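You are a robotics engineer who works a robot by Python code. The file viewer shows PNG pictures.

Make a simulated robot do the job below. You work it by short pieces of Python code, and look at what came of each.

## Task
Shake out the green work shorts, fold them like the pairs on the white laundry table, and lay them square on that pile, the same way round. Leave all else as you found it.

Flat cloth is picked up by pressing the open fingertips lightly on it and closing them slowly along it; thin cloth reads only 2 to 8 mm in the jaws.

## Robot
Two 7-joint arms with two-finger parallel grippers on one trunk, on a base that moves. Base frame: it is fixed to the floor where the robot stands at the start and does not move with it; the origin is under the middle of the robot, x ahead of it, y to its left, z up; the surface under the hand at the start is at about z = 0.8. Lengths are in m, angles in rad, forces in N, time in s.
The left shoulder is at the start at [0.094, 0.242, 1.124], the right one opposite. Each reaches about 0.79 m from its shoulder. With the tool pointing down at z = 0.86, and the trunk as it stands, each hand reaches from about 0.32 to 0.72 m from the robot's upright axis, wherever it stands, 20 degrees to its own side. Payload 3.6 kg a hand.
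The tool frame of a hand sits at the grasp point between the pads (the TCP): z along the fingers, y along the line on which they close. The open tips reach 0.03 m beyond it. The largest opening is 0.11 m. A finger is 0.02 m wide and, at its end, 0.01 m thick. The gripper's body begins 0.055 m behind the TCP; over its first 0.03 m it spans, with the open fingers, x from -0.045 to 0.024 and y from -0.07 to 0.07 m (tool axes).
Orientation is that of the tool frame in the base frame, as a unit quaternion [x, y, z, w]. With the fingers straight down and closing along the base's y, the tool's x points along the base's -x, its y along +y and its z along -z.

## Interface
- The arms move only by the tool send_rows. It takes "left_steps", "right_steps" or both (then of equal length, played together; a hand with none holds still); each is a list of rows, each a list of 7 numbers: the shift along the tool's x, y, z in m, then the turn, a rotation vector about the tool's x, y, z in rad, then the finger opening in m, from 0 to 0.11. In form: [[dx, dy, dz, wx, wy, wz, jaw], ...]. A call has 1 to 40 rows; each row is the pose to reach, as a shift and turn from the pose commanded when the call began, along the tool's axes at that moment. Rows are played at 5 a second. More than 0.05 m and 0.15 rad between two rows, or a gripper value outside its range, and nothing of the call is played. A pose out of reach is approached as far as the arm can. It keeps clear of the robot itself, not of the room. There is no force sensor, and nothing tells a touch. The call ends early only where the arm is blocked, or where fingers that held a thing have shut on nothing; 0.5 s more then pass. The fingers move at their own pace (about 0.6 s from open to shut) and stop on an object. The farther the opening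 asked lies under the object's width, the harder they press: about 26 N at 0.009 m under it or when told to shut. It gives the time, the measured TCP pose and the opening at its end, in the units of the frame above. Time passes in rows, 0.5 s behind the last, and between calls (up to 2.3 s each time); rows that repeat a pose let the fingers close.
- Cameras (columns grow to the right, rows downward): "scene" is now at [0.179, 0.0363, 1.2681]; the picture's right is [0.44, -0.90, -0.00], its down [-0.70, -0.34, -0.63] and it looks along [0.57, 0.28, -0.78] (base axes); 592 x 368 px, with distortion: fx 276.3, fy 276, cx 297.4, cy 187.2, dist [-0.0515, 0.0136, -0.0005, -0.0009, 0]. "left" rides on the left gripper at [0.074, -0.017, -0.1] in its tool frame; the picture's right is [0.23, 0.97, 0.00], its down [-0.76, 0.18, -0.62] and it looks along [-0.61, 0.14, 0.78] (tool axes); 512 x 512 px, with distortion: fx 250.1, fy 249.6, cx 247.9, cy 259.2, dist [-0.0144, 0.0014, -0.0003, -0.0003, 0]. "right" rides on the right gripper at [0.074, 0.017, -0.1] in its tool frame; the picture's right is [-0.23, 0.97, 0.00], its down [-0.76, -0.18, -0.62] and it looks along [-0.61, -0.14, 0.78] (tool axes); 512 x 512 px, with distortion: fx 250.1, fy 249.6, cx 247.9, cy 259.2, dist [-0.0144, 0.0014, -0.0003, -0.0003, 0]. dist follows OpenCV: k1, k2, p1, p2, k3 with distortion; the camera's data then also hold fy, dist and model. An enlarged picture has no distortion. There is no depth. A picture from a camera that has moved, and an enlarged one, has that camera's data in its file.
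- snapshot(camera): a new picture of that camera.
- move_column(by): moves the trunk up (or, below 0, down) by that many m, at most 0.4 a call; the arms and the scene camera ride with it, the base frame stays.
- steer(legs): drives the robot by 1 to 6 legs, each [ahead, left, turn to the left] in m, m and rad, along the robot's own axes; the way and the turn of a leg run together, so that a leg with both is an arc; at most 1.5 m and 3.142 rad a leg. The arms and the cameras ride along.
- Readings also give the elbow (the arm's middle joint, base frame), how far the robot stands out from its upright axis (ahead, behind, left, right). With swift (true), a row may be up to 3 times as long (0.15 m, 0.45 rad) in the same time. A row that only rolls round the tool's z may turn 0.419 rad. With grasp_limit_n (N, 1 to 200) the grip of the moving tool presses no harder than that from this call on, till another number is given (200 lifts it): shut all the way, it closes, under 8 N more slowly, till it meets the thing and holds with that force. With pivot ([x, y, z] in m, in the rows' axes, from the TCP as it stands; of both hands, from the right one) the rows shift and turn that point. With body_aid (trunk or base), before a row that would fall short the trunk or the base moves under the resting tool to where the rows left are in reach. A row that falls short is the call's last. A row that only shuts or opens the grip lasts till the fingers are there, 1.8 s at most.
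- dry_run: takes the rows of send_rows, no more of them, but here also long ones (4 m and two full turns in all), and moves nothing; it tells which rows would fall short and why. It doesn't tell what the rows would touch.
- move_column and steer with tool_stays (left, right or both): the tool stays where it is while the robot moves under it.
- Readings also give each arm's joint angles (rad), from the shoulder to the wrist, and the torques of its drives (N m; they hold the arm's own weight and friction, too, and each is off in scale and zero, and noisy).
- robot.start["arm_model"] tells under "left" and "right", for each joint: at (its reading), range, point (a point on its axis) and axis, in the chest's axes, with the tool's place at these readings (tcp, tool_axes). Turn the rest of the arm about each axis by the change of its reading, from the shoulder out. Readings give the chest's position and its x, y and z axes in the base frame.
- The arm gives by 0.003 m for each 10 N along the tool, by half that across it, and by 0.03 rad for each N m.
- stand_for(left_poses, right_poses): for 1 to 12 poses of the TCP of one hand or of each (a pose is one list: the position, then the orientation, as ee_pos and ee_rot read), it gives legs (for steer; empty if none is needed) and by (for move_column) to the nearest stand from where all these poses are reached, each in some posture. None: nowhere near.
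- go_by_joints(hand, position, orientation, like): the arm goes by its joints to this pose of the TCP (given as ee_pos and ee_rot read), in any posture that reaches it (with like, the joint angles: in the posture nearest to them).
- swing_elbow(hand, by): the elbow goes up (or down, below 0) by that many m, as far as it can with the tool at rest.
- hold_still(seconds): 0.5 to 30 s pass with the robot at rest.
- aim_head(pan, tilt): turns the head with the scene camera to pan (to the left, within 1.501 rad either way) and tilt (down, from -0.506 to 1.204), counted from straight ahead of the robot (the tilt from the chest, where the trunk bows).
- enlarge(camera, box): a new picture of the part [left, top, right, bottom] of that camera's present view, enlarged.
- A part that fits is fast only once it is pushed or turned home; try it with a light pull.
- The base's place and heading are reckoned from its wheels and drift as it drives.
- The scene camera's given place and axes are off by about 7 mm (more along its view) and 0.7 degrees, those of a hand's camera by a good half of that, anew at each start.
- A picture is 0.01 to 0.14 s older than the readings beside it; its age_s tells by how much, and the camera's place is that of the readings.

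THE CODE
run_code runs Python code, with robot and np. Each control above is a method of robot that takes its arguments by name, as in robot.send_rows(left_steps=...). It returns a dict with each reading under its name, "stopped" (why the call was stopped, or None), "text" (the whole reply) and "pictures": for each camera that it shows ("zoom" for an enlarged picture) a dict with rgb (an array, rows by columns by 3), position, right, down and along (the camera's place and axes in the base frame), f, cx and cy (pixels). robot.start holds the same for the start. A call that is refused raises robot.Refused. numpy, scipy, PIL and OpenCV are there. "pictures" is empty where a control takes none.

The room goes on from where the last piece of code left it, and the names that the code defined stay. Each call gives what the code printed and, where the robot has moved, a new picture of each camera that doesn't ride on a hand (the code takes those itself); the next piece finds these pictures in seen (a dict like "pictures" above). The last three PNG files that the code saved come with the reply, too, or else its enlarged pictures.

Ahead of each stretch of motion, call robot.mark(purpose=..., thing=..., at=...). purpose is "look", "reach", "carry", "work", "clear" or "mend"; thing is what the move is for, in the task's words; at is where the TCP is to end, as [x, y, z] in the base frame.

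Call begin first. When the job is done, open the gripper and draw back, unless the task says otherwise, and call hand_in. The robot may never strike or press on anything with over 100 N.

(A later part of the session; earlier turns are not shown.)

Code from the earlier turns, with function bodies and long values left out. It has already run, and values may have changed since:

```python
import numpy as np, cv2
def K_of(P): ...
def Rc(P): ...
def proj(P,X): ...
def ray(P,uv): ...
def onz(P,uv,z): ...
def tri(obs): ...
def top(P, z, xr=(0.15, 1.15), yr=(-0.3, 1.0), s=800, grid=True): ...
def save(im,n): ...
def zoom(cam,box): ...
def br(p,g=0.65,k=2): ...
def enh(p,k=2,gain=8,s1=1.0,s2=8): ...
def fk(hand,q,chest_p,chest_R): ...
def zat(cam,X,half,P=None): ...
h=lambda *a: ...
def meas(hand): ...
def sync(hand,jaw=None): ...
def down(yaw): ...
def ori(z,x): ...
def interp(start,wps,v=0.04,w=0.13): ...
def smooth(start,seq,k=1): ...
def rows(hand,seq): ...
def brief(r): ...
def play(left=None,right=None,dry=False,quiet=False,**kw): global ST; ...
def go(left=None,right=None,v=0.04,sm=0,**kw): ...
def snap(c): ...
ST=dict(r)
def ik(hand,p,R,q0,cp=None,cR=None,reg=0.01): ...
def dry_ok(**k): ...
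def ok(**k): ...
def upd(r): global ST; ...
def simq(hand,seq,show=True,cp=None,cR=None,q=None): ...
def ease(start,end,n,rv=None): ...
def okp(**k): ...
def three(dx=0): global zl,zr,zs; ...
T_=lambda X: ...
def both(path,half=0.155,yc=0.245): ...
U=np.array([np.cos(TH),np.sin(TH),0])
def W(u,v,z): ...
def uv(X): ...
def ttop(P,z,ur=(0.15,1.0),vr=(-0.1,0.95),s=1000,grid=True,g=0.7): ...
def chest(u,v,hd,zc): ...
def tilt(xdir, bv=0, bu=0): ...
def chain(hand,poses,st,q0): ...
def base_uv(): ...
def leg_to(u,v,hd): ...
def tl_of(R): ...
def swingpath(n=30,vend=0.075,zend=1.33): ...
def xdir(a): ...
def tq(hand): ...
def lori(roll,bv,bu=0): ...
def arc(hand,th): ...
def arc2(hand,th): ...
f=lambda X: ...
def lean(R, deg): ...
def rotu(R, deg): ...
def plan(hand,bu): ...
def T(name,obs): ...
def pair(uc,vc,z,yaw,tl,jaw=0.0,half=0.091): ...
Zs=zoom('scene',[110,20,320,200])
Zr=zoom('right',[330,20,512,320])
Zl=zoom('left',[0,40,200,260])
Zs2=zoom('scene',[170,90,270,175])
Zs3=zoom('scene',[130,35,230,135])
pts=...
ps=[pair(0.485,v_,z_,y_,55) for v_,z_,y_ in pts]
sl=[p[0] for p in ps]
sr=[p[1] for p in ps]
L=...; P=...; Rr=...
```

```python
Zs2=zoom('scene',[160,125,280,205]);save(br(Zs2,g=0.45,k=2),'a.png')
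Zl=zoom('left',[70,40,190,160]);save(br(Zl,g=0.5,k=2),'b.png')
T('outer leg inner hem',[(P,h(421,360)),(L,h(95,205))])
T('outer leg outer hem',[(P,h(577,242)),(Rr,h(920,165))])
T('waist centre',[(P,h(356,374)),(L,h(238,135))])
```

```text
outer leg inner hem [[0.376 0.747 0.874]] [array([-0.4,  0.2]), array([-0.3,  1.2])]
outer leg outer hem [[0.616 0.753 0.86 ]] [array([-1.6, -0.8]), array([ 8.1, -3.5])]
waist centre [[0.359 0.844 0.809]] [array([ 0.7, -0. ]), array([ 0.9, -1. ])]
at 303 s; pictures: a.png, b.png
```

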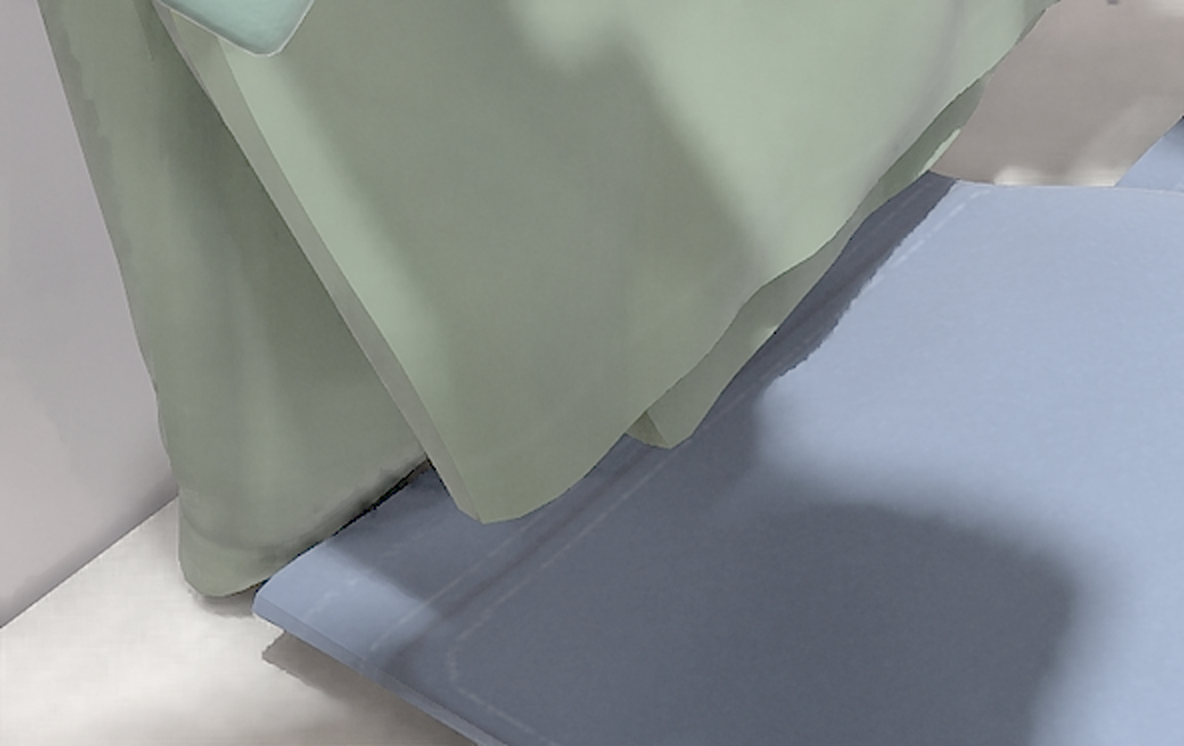

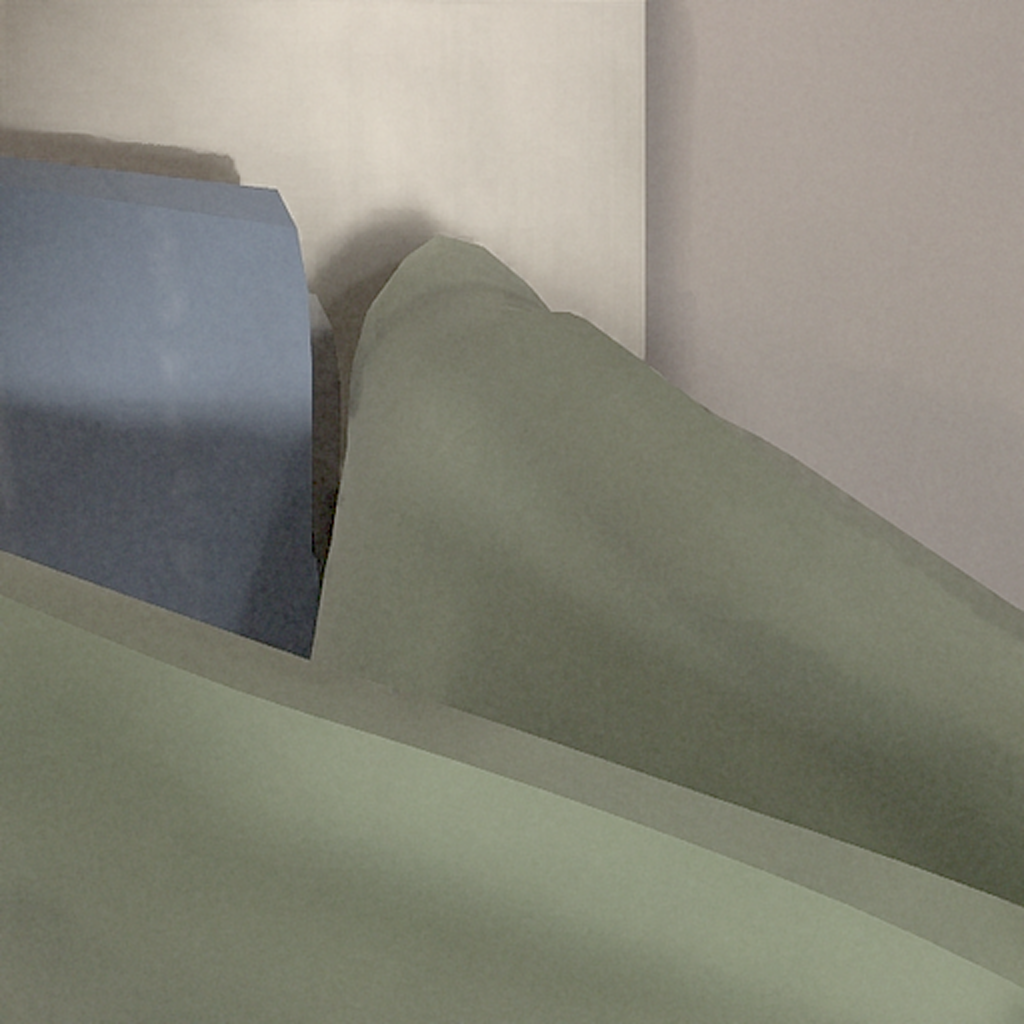

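```python
pts=[(0.753,1.034,2.3),(0.748,1.02,2),(0.742,1.007,1.8),(0.732,1.0,1.5),(0.717,0.999,1.2),(0.70,0.998,1),(0.683,0.995,1),(0.668,0.989,1)]
ps=[pair(0.485,v_,z_,y_,55) for v_,z_,y_ in pts]
sl=[p[0] for p in ps];sr=[p[1] for p in ps]
if okp(left=sl,right=sr):
    r=play(left=sl,right=sr)
    P=snap('scene');save(br(P,g=0.55),'a.png')
    L=snap('left');save(br(L,g=0.55),'b.png')
    Rr=snap('right');save(br(Rr,g=0.55),'c.png')
```

```text
every row is in reach
left [0.4988, 0.5914, 0.9894] open 0.009 q [2.269, -0.164, -1.951, 1.649, 2.231, -2.334, 1.733] elb [0.2959, 0.6438, 1.211] err [ 0.0002 -0.0008  0.0004] rot 0.003
right [0.6791, 0.5651, 0.9888] open 0.0074 q [1.33, 0.688, -0.871, 1.803, 1.41, -1.239, -1.052] elb [0.612, 0.1468, 0.986] err [ 0.0005 -0.0002 -0.0002] rot 0.007
t 304.6 stop None robot [0.0816, 0.2776, 0.644] chest [0.1567, 0.3352, 1.0933] out [0.68, 0.28, 0.3, 0.5]
at 305 s; pictures: scene, a.png, b.png, c.png
```

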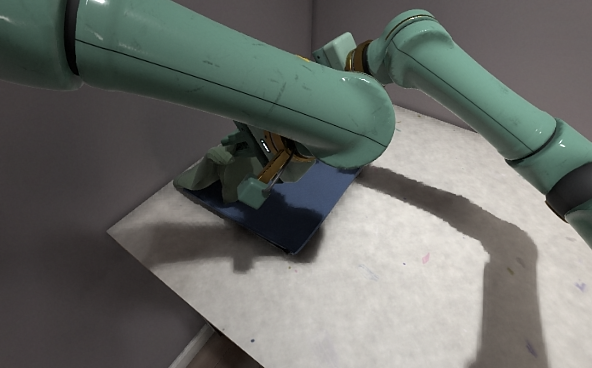

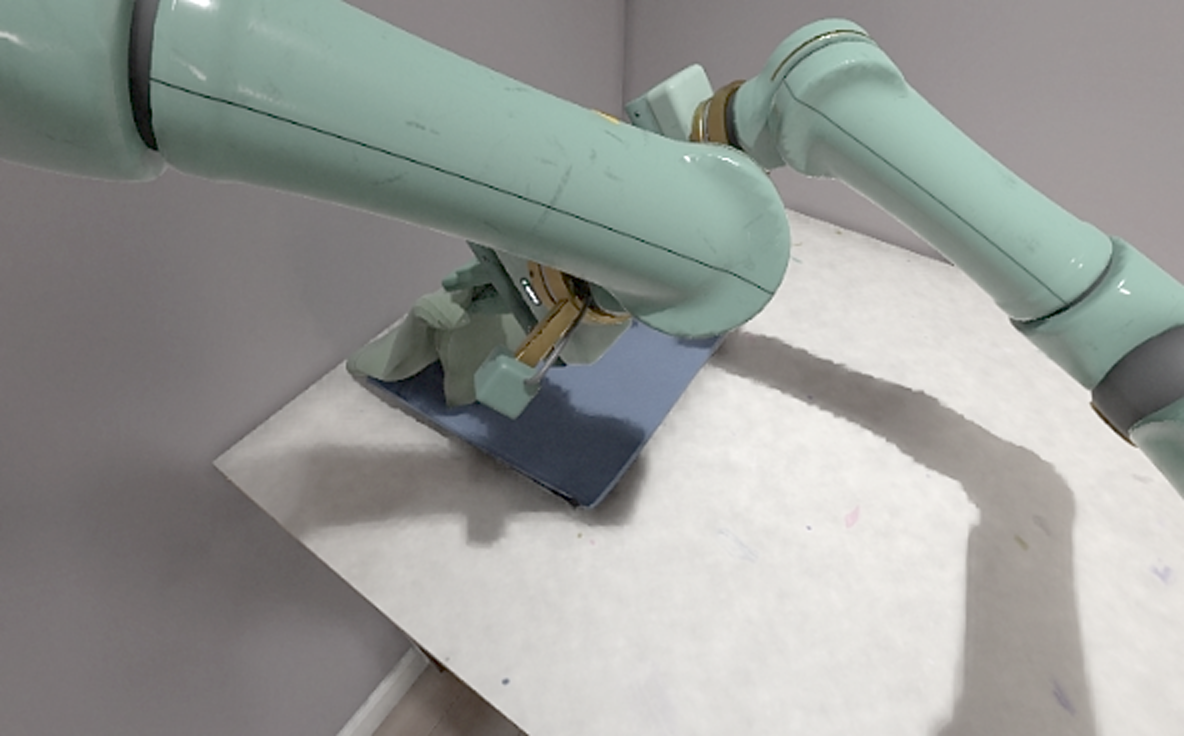

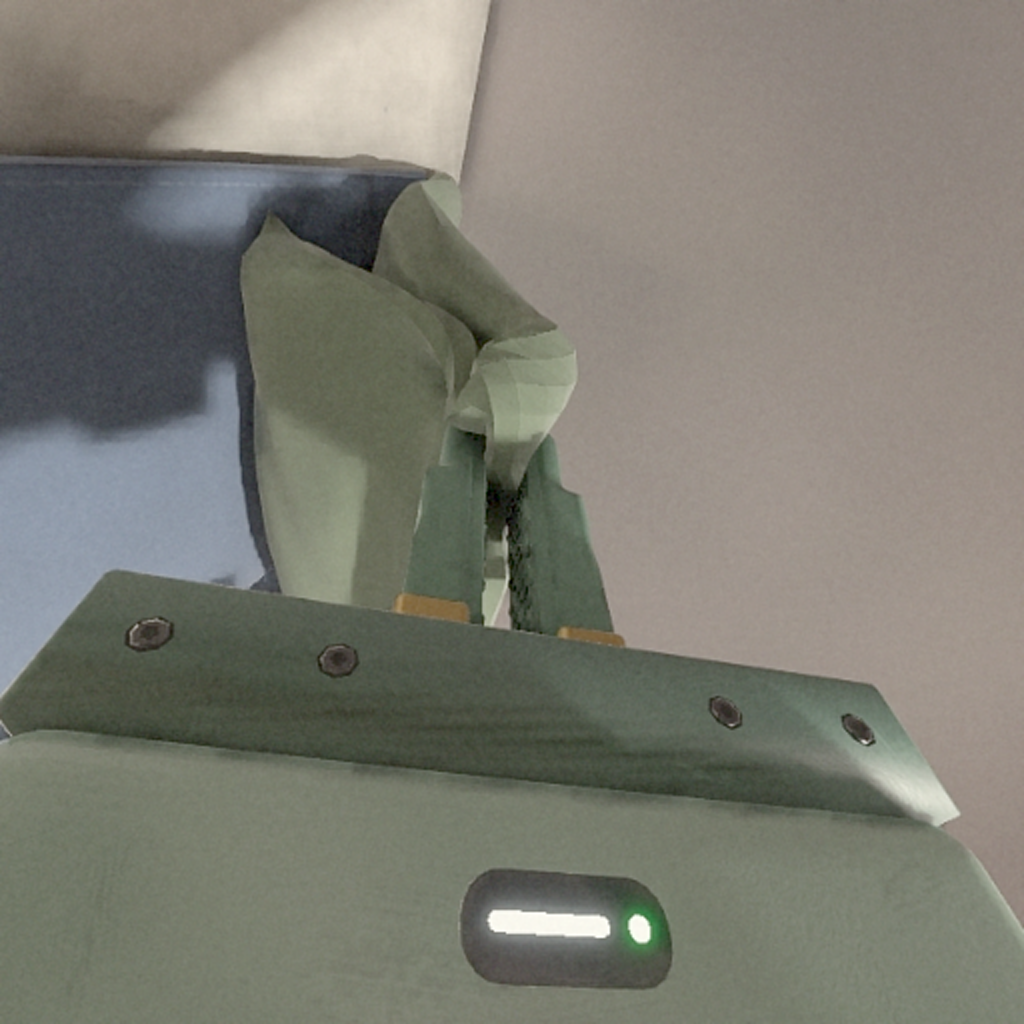

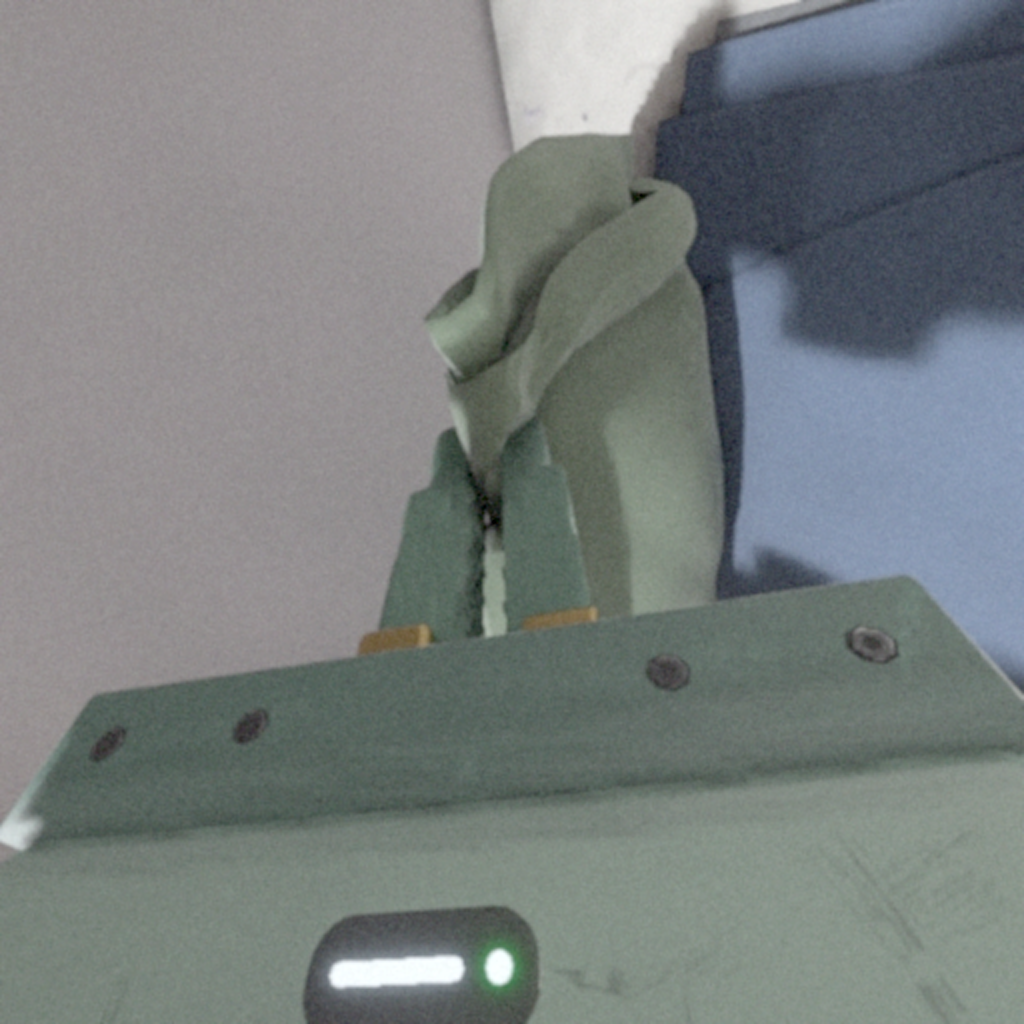

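```python
print('near corner',f(onz(L,h(270,211),0.826)),f(onz(P,h(447,404),0.826)))
T('near corner',[(P,h(447,404)),(L,h(270,211))])
for q in [(245,262),(255,400),(280,595)]: print('hem mid',f(onz(L,h(*q),0.83)))
print('far outer',f(onz(Rr,h(640,178),0.82)),f(onz(Rr,h(695,220),0.83)),'far inner',f(onz(Rr,h(632,135),0.815)))
for q in [(700,300),(722,480),(715,600)]: print('hem mid R',f(onz(Rr,h(*q),0.83)))
print('waist',f(onz(L,h(445,174),0.82)),f(onz(P,h(348,368),0.82)))
Zs2=zoom('scene',[160,125,290,225]);save(br(Zs2,g=0.45,k=2),'a.png')
Zl=zoom('left',[100,60,260,220]);save(br(Zl,g=0.5,k=2),'b.png')
Zr=zoom('right',[230,40,390,200]);save(br(Zr,g=0.5,k=2),'c.png')
```

```text
near corner [[0.375 0.721 0.826]] [[0.376 0.727 0.826]]
near corner [[0.374 0.721 0.83 ]] [array([0.9, 0.8]), array([2.8, 0.4])]
hem mid [[0.392 0.706 0.83 ]]
hem mid [[0.456 0.706 0.83 ]]
hem mid [[0.611 0.713 0.83 ]]
far outer [[0.625 0.773 0.82 ]] [[0.607 0.735 0.83 ]] far inner [[0.642 0.782 0.815]]
hem mid R [[0.574 0.732 0.83 ]]
hem mid R [[0.481 0.716 0.83 ]]
hem mid R [[0.387 0.717 0.83 ]]
waist [[0.357 0.837 0.82 ]] [[0.354 0.848 0.82 ]]
at 305 s; pictures: a.png, b.png, c.png
```

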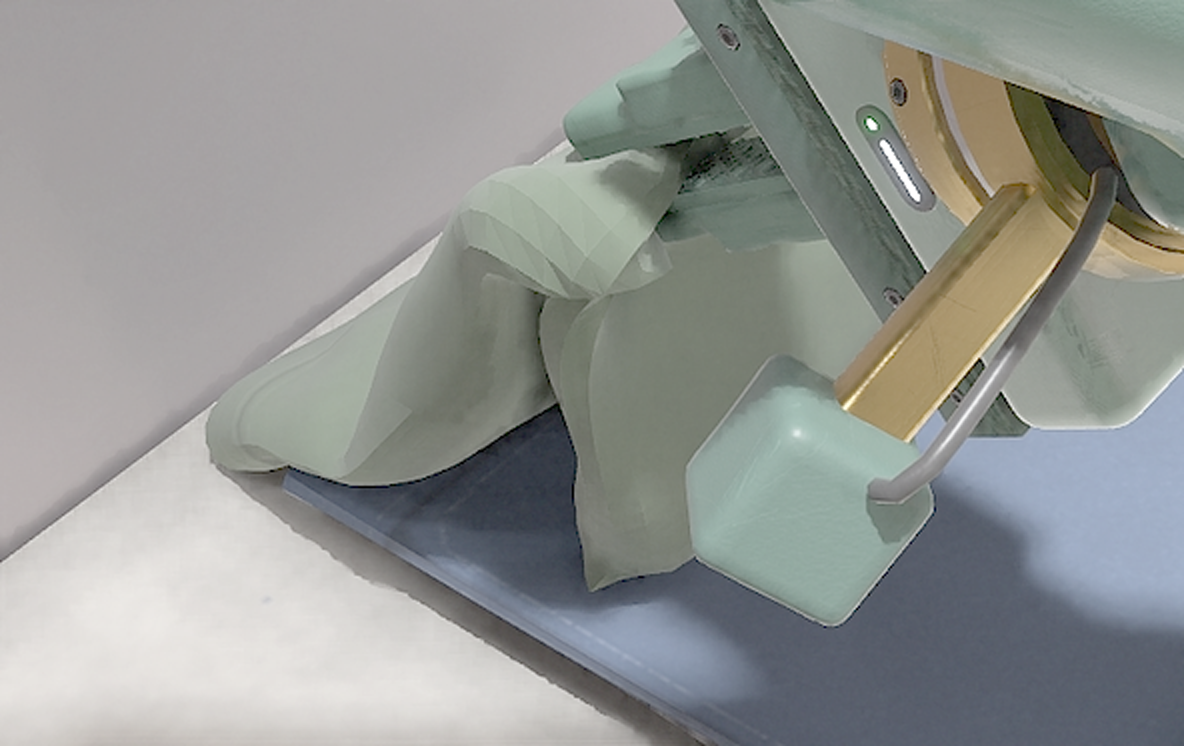

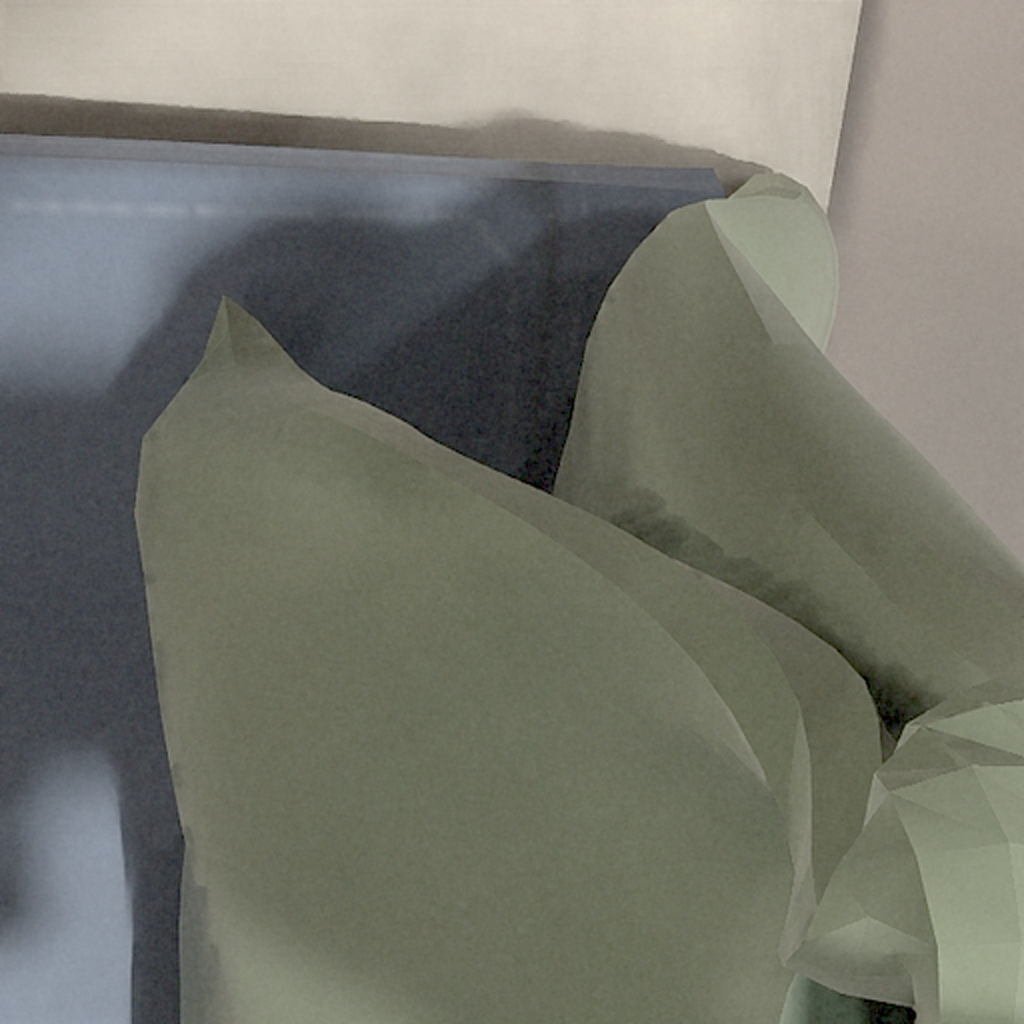

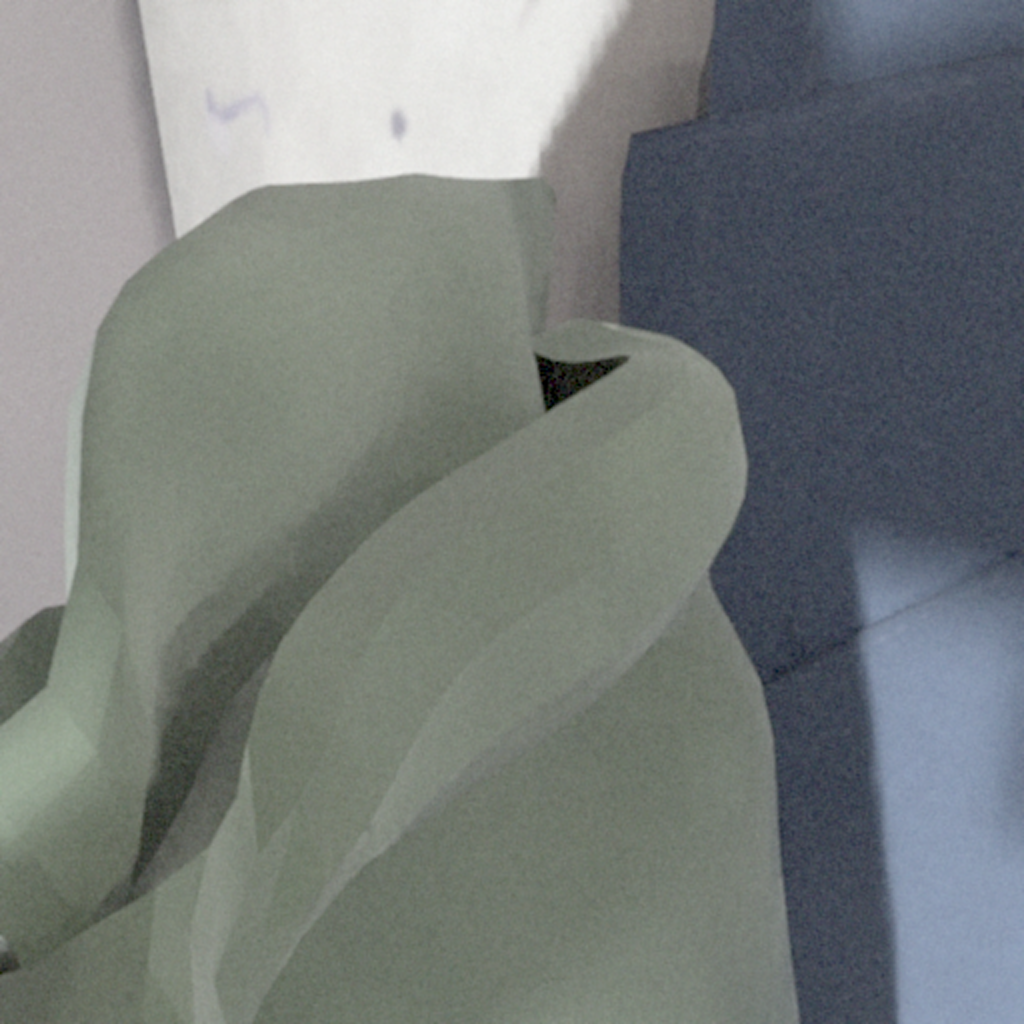

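```python
def layseq(tend):
    tips=[(0.675,0.967),(0.655,0.958),(0.635,0.945),(0.617,0.928),(0.602,0.909),(0.59,0.889),(0.581,0.871),(0.576,0.858),(0.574,0.851)]
    out=[]
    for i,(v_,z_) in enumerate(tips):
        t=55+(tend-55)*(i+1)/len(tips);tr=np.radians(t)
        out.append(pair(0.485,v_-0.03*np.sin(tr),z_+0.03*np.cos(tr),1,t))
    return out
for te in (55,50,45):
    ps=layseq(te)
    ex=[pair(0.485,0.55-0.02*k,0.872+0.004*k,1,te-3*k,0.03) for k in (1,2,3)]
    print(te);okp(left=[p[0] for p in ps+ex],right=[p[1] for p in ps+ex])
    for o in chain('left',[(p[0][0],p[0][1]) for p in (ps+ex)[5:]],(*base_uv(),1.0933),np.array(ST['left_joint angles'])):print(*o)
```

```text
55
left hand would fall short: row 7, 8, 9, 10, 11, 12 (row 7: joint 2, 6 at its end (1 is at the shoulder); short by 0.01 m and 0.0 rad; no clear posture reaches the last pose from here; it does with the base -0.071 m ahead and -0.071 to the left; it does with the tool turned by [-0.262, 0.052, -0.017] rad about the base axes; with body_aid the robot looks for a place from which the rows are in reach)
0.0 [1.93, -0.39, -1.9, 1.5, 2.36, -2.72, 2.16] [0.22, 0.62, 1.11]
0.003 [1.83, -0.39, -1.88, 1.48, 2.39, -2.85, 2.28] [0.22, 0.63, 1.09]
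0.007 [1.78, -0.39, -1.89, 1.48, 2.35, -2.85, 2.28] [0.22, 0.63, 1.07]
0.008 [1.76, -0.39, -1.89, 1.48, 2.33, -2.85, 2.28] [0.22, 0.63, 1.07]
0.013 [1.76, -0.39, -1.83, 1.5, 2.35, -2.85, 2.29] [0.22, 0.62, 1.07]
0.019 [1.75, -0.39, -1.78, 1.52, 2.36, -2.85, 2.31] [0.22, 0.62, 1.07]
0.026 [1.73, -0.39, -1.73, 1.55, 2.37, -2.85, 2.32] [0.22, 0.62, 1.06]
50
left hand would fall short: row 10, 11, 12 (row 10: joint 2, 6 at its end (1 is at the shoulder); short by 0.006 m and 0.017 rad; no clear posture reaches the last pose from here; it does with the base -0.071 m ahead and -0.071 to the left; it does with the tool turned by [-0.262, 0.052, -0.017] rad about the base axes; with body_aid the robot looks for a place from which the rows are in reach)
0.0 [2.03, -0.39, -1.94, 1.51, 2.26, -2.43, 1.96] [0.22, 0.62, 1.14]
0.0 [1.91, -0.39, -1.91, 1.49, 2.26, -2.58, 2.06] [0.22, 0.63, 1.11]
0.0 [1.83, -0.39, -1.89, 1.48, 2.26, -2.65, 2.12] [0.22, 0.63, 1.09]
0.0 [1.81, -0.39, -1.89, 1.47, 2.24, -2.65, 2.11] [0.22, 0.63, 1.08]
0.002 [1.74, -0.39, -1.79, 1.47, 2.36, -2.85, 2.28] [0.22, 0.62, 1.06]
0.008 [1.72, -0.39, -1.74, 1.5, 2.36, -2.85, 2.29] [0.22, 0.62, 1.06]
0.015 [1.7, -0.39, -1.68, 1.52, 2.37, -2.85, 2.3] [0.22, 0.62, 1.06]
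45
left hand would fall short: row 12 (row 12: joint 2, 6 at its end (1 is at the shoulder); short by 0.013 m and 0.035 rad; the last pose is in reach with the trunk moved by 0.05 m; with body_aid the robot looks for a place from which the rows are in reach)
0.0 [2.09, -0.38, -1.96, 1.53, 2.22, -2.27, 1.85] [0.22, 0.62, 1.16]
0.0 [2.02, -0.39, -1.96, 1.51, 2.2, -2.3, 1.88] [0.22, 0.62, 1.14]
0.0 [1.97, -0.39, -1.95, 1.5, 2.17, -2.31, 1.89] [0.22, 0.62, 1.12]
0.0 [1.94, -0.39, -1.95, 1.5, 2.15, -2.3, 1.89] [0.22, 0.63, 1.12]
0.0 [1.87, -0.39, -1.85, 1.49, 2.19, -2.43, 1.97] [0.22, 0.63, 1.1]
0.0 [1.75, -0.39, -1.73, 1.48, 2.27, -2.66, 2.13] [0.22, 0.62, 1.07]
0.005 [1.66, -0.39, -1.64, 1.5, 2.36, -2.85, 2.28] [0.22, 0.62, 1.05]
at 305 s; pictures: scene
```

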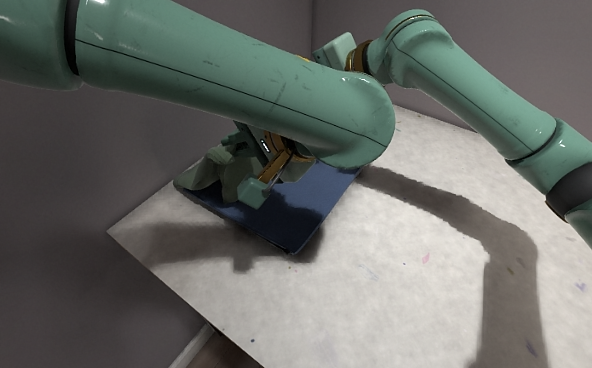

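```python
ps=layseq(46)
sl=[p[0] for p in ps];sr=[p[1] for p in ps]
if okp(left=sl,right=sr):
    robot.mark(purpose='carry',thing='green work shorts',at=list(map(float,sr[-1][0])))
    r=play(left=sl,right=sr)
    P=snap('scene');save(br(zoom('scene',[150,100,400,280]),g=0.5),'a.png')
    L=snap('left');save(br(L,g=0.55),'b.png')
    Rr=snap('right');save(br(Rr,g=0.55),'c.png')
```

```text
every row is in reach
left [0.4796, 0.4771, 0.8729] open 0.0089 q [1.963, -0.407, -1.939, 1.532, 2.208, -2.356, 1.974] elb [0.336, 0.585, 1.117] err [ 0.0001 -0.0011  0.0011] rot 0.002
right [0.659, 0.45, 0.8733] open 0.0075 q [1.012, 1.021, -0.874, 2.061, 1.337, -1.082, -1.122] elb [0.5801, 0.0318, 0.9701] err [-0.0005 -0.0013  0.0015] rot 0.013
t 307.4 stop None robot [0.0816, 0.2776, 0.644] chest [0.1563, 0.3348, 1.0925] out [0.59, 0.28, 0.31, 0.57]
at 307 s; pictures: scene, a.png, b.png, c.png
```

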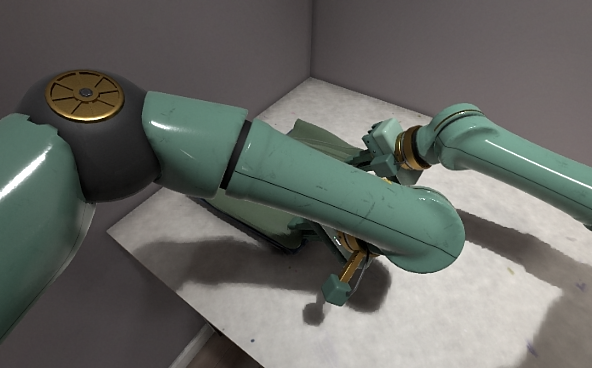

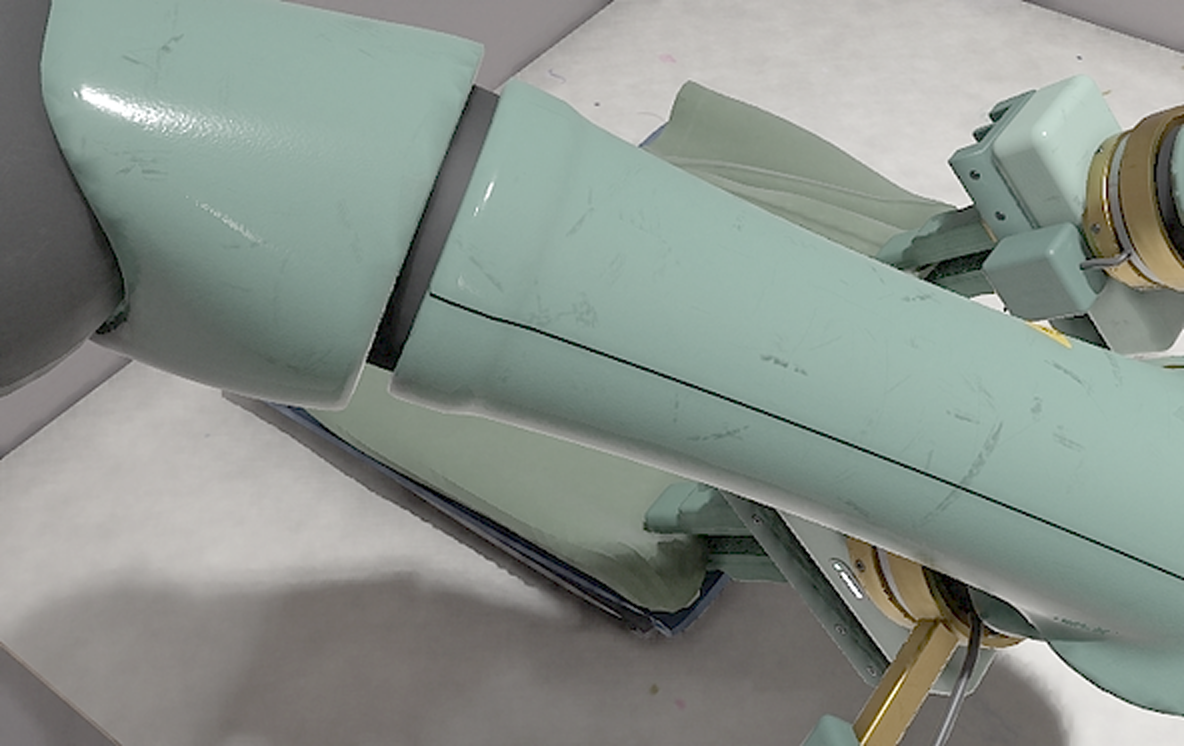

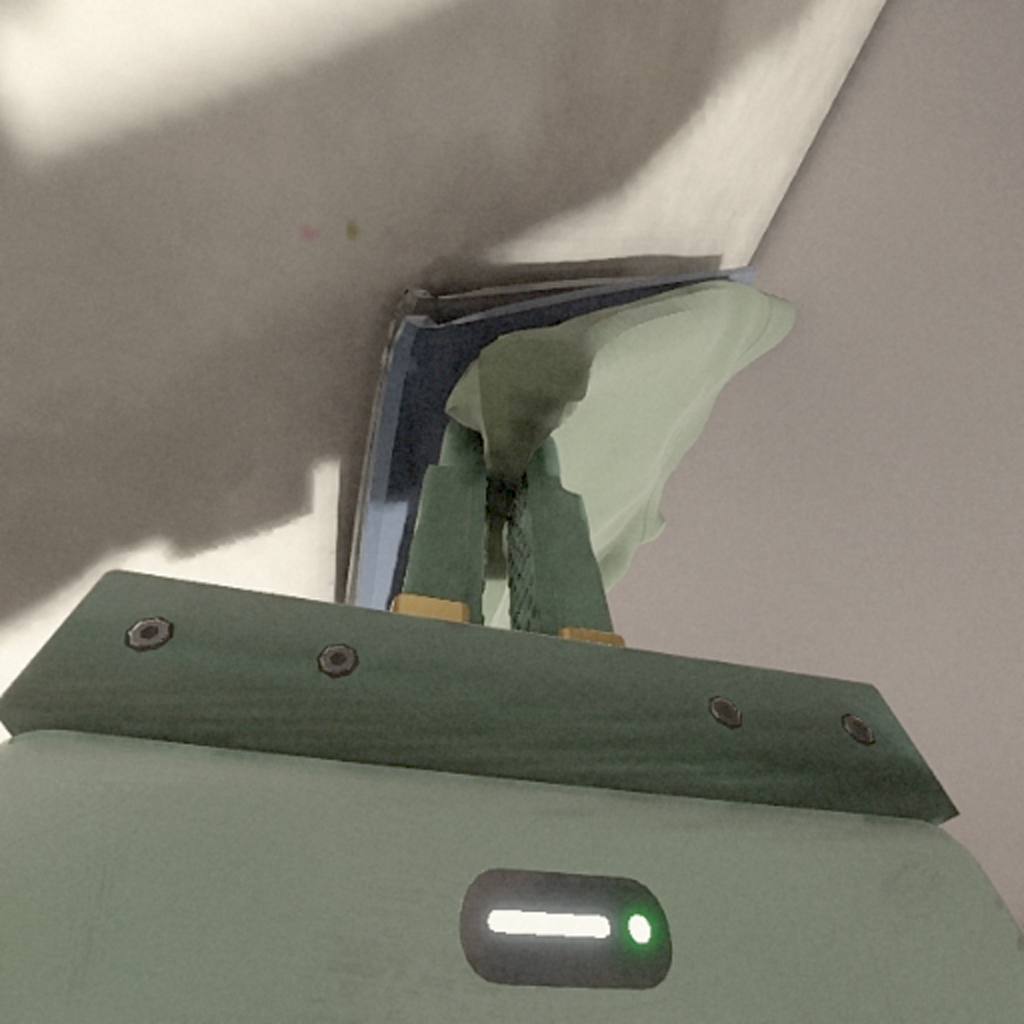

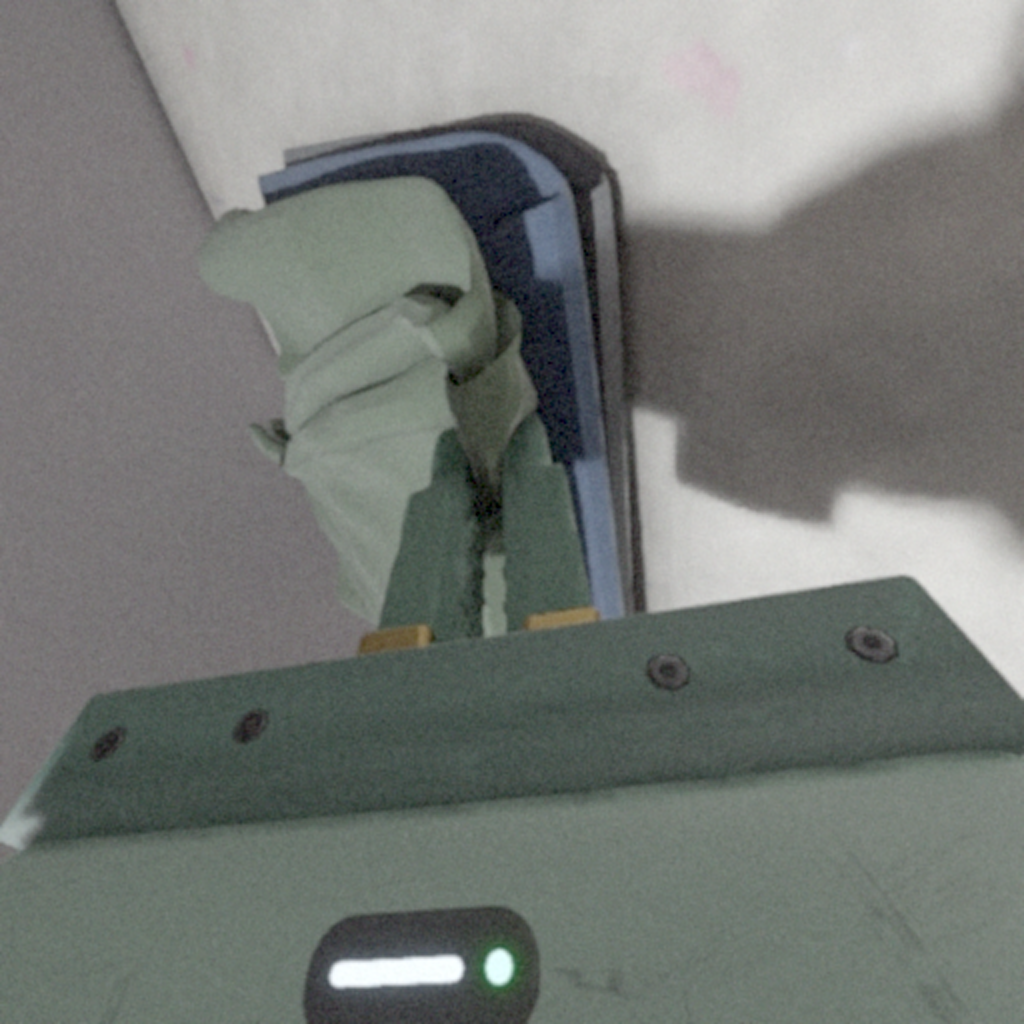

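```python
Zs=zoom('scene',[150,100,400,280])
T('leg far corner',[(Zs,h(690,82)),(Rr,h(200,265))])
for z in (0.835,0.845,0.855):
    print(z,'waist near',f(onz(L,h(795,312),z)),'near edge',f(onz(L,h(730,281),z)),f(onz(L,h(500,337),z)),'fold corner',f(onz(L,h(447,410),z)),f(onz(Zs,h(690,605),z)),'waist far',f(onz(Rr,h(252,428),z)))
print('blue',f(onz(L,h(755,270),0.825)),f(onz(L,h(405,317),0.825)),f(onz(Zs,h(668,632),0.825)),f(onz(Rr,h(565,180),0.824)))
T('waist far',[(L,h(665,520)),(Rr,h(252,428))])
T('waist near',[(L,h(795,312)),(Rr,h(342,600))])
T('fold near corner',[(L,h(460,385)),(Zs,h(690,608))])
```

```text
leg far corner [[0.636 0.733 0.864]] [array([ 0.5, -3.6]), array([5.3, 1.6])]
0.835 waist near [[0.385 0.909 0.835]] near edge [[0.358 0.743 0.835]] [[0.369 0.581 0.835]] fold corner [[0.39  0.565 0.835]] [[0.374 0.553 0.835]] waist far [[0.496 0.968 0.835]]
0.845 waist near [[0.377 0.861 0.845]] near edge [[0.354 0.713 0.845]] [[0.364 0.569 0.845]] fold corner [[0.382 0.554 0.845]] [[0.37  0.55  0.845]] waist far [[0.511 0.916 0.845]]
0.855 waist near [[0.37  0.813 0.855]] near edge [[0.349 0.683 0.855]] [[0.358 0.556 0.855]] fold corner [[0.374 0.544 0.855]] [[0.365 0.547 0.855]] waist far [[0.526 0.865 0.855]]
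blue [[0.357 0.804 0.825]] [[0.366 0.553 0.825]] [[0.364 0.557 0.825]] [[0.638 0.561 0.824]]
waist far [[0.539 0.82  0.858]] [array([3.2, 1.9]), array([ 4.3, -1.6])]
waist near [[0.372 0.827 0.858]] [array([4.8, 2. ]), array([ 3.2, -1.6])]
fold near corner [[0.366 0.546 0.855]] [array([ 0.7, -3.9]), array([ 1.8, -1.5])]
at 307 s; pictures: 435_zoom.png
```

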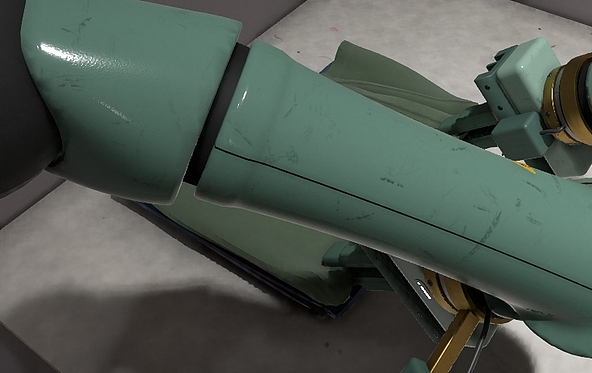

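```python
steps=[(0.551,0.874,46,0.02),(0.548,0.877,45,0.028),(0.540,0.879,44,0.028),(0.526,0.882,41,0.028),(0.510,0.889,37,0.03),(0.497,0.905,32,0.035),(0.49,0.935,27,0.04),(0.49,0.97,22,0.045),(0.495,1.01,17,0.05),(0.503,1.05,13,0.05),(0.512,1.085,10,0.05),(0.518,1.108,8,0.05),(0.52,1.118,7,0.05)]
ps=[pair(0.485,v_,z_,1,t_,j) for v_,z_,t_,j in steps]
sl=[p[0] for p in ps];sr=[p[1] for p in ps]
if okp(left=sl,right=sr):
    robot.mark(purpose='clear',thing='green work shorts',at=list(map(float,sr[-1][0])))
    r=play(left=sl,right=sr)
    P=snap('scene');Zs=zoom('scene',[160,105,390,275]);save(br(Zs,g=0.55),'a.png')
    L=snap('left');save(br(L,g=0.55),'b.png')
    Rr=snap('right');save(br(Rr,g=0.55),'c.png')
```

```text
every row is in reach
left [0.4741, 0.4458, 1.1182] open 0.0497 q [2.258, -0.148, -1.309, 1.388, 2.756, -2.389, 1.717] elb [0.289, 0.6439, 1.2251] err [-0.0001 -0.0005  0.0002] rot 0.006
right [0.6539, 0.4185, 1.1186] open 0.0503 q [2.155, 0.744, -1.337, 1.609, 2.702, -2.44, -0.485] elb [0.616, 0.139, 1.177] err [-0.0003 -0.0009  0.0006] rot 0.005
t 310.5 stop None robot [0.0816, 0.2776, 0.644] chest [0.1566, 0.3349, 1.0926] out [0.59, 0.28, 0.3, 0.5]
at 310 s; pictures: scene, a.png, b.png, c.png
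```

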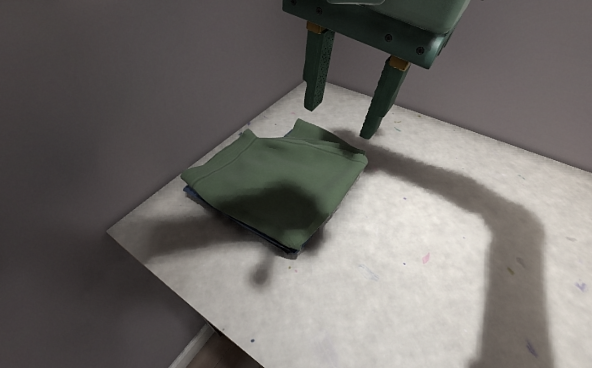

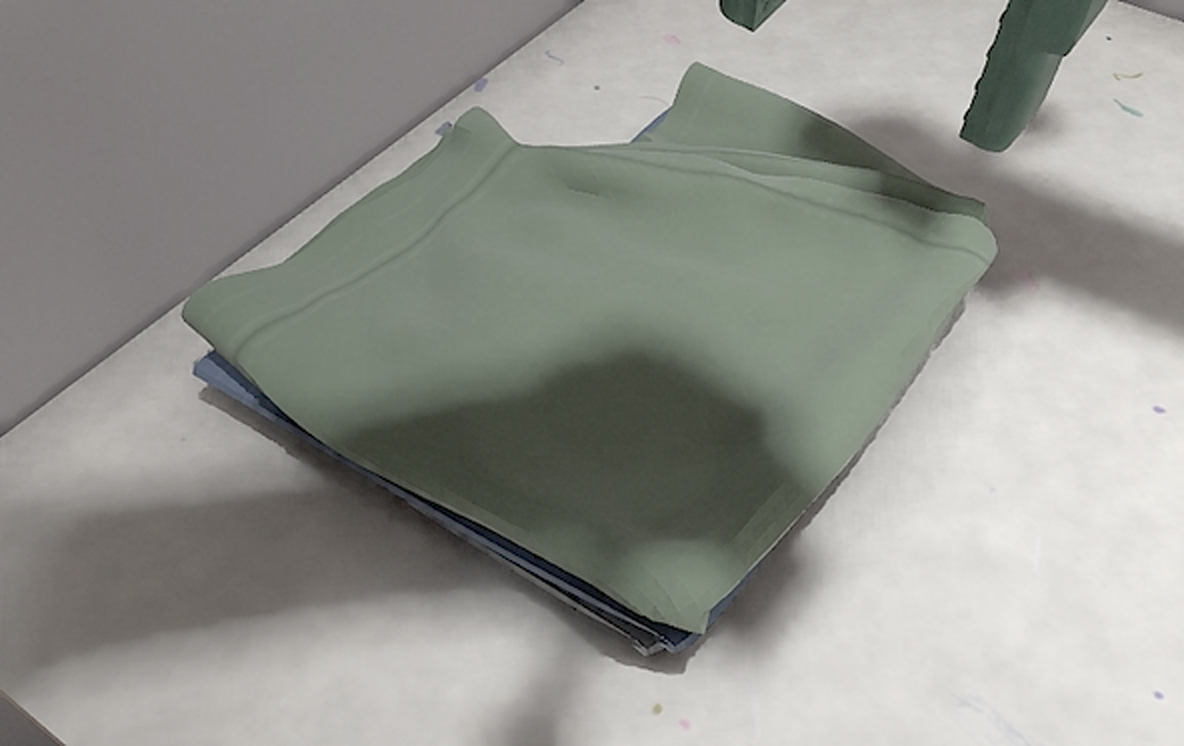

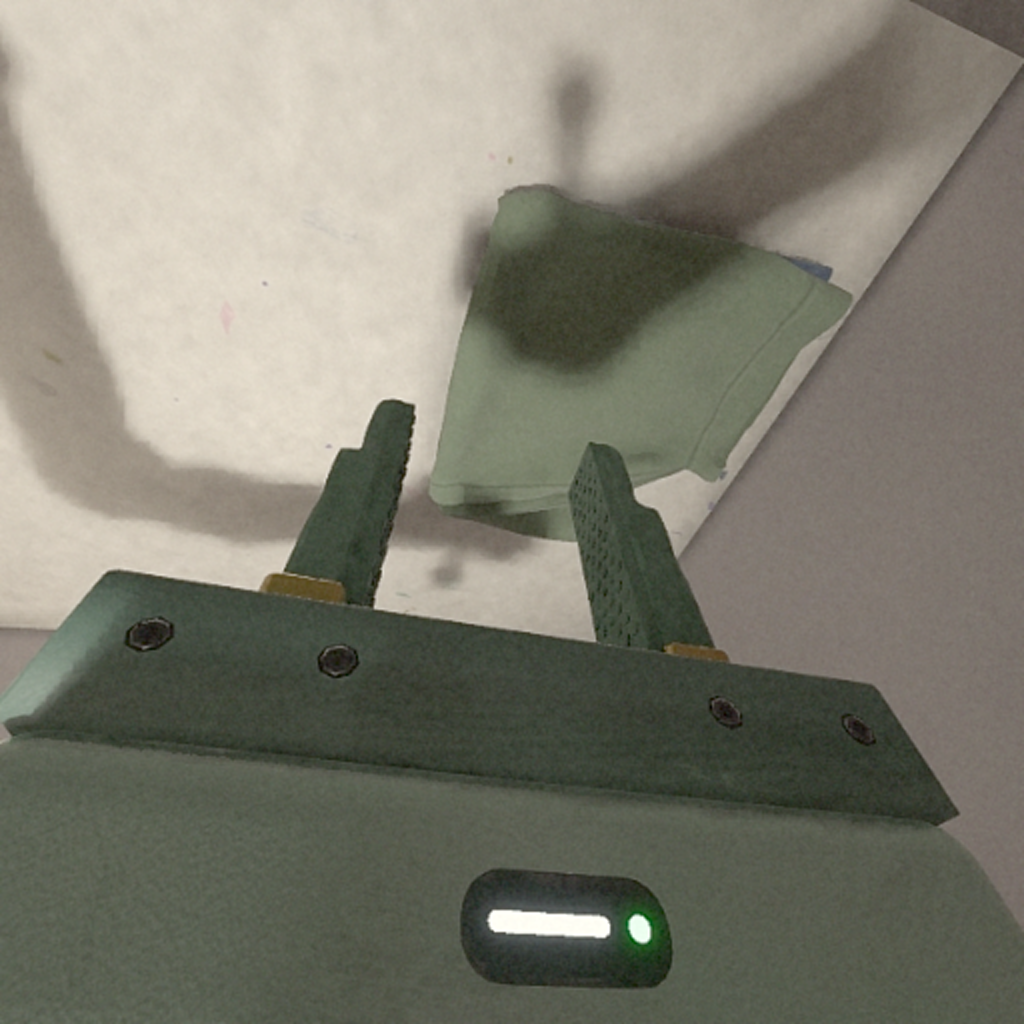

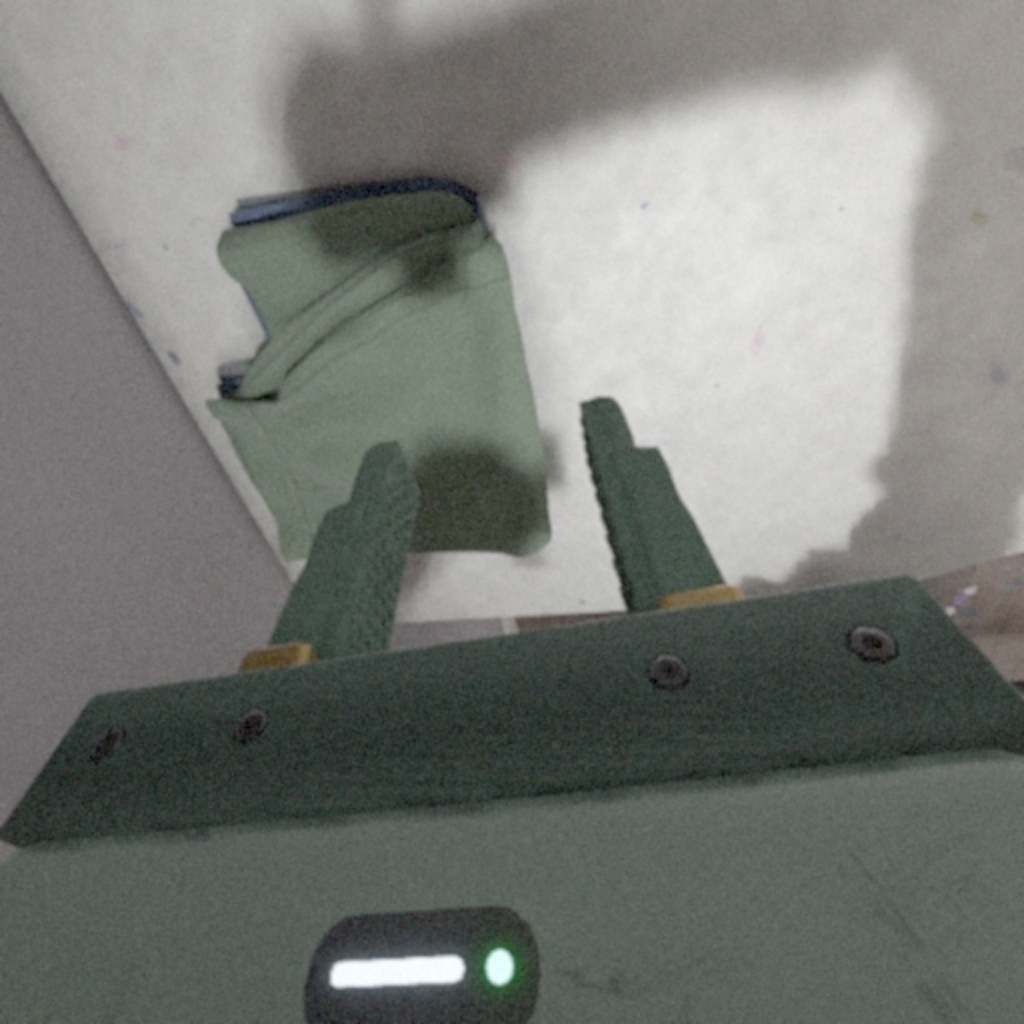

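```python
Zr=zoom('right',[90,80,260,220]);save(br(Zr,g=0.5,k=2),'a.png')
Z3=zoom('scene',[270,105,380,185]);save(br(Z3,g=0.5,k=2),'b.png')
Zl=zoom('left',[200,200,380,290]);save(br(Zl,g=0.5,k=2),'c.png')
T('leg far corner',[(Zs,h(696,64)),(Rr,h(220,245))])
T('waist far',[(Zs,h(476,108)),(Rr,h(208,403)),(L,h(714,481))])
T('waist near',[(Zs,h(184,310)),(Rr,h(284,560)),(L,h(851,297))])
T('fold near',[(Zs,h(706,633)),(Rr,h(550,540)),(L,h(500,198))])
T('fold far',[(Zs,h(996,245)),(Rr,h(497,243)),(L,h(430,492))])
T('blue waist near',[(Zs,h(194,370)),(L,h(831,269))])
```

```text
leg far corner [[0.646 0.742 0.852]] [array([-1.7, -1.7]), array([ 1.8, -0.6])]
waist far [[0.543 0.804 0.862]] [array([ 1. , -3.8]), array([ 4.4, -2.1]), array([ 3.7, -0.2])]
waist near [[0.367 0.825 0.853]] [array([-0.8, -5. ]), array([ 4.1, -2.6]), array([ 5.1, -0.5])]
fold near [[0.365 0.545 0.857]] [array([-3.4, -6. ]), array([ 4. , -1.5]), array([ 3.2, -1.7])]
fold far [[0.608 0.544 0.852]] [array([ 0.6, -1. ]), array([ 5.3, -1.3]), array([3.9, 0.3])]
blue waist near [[0.361 0.828 0.808]] [array([2.2, 1.3]), array([1.6, 0.1])]
at 310 s; pictures: a.png, b.png, c.png
```

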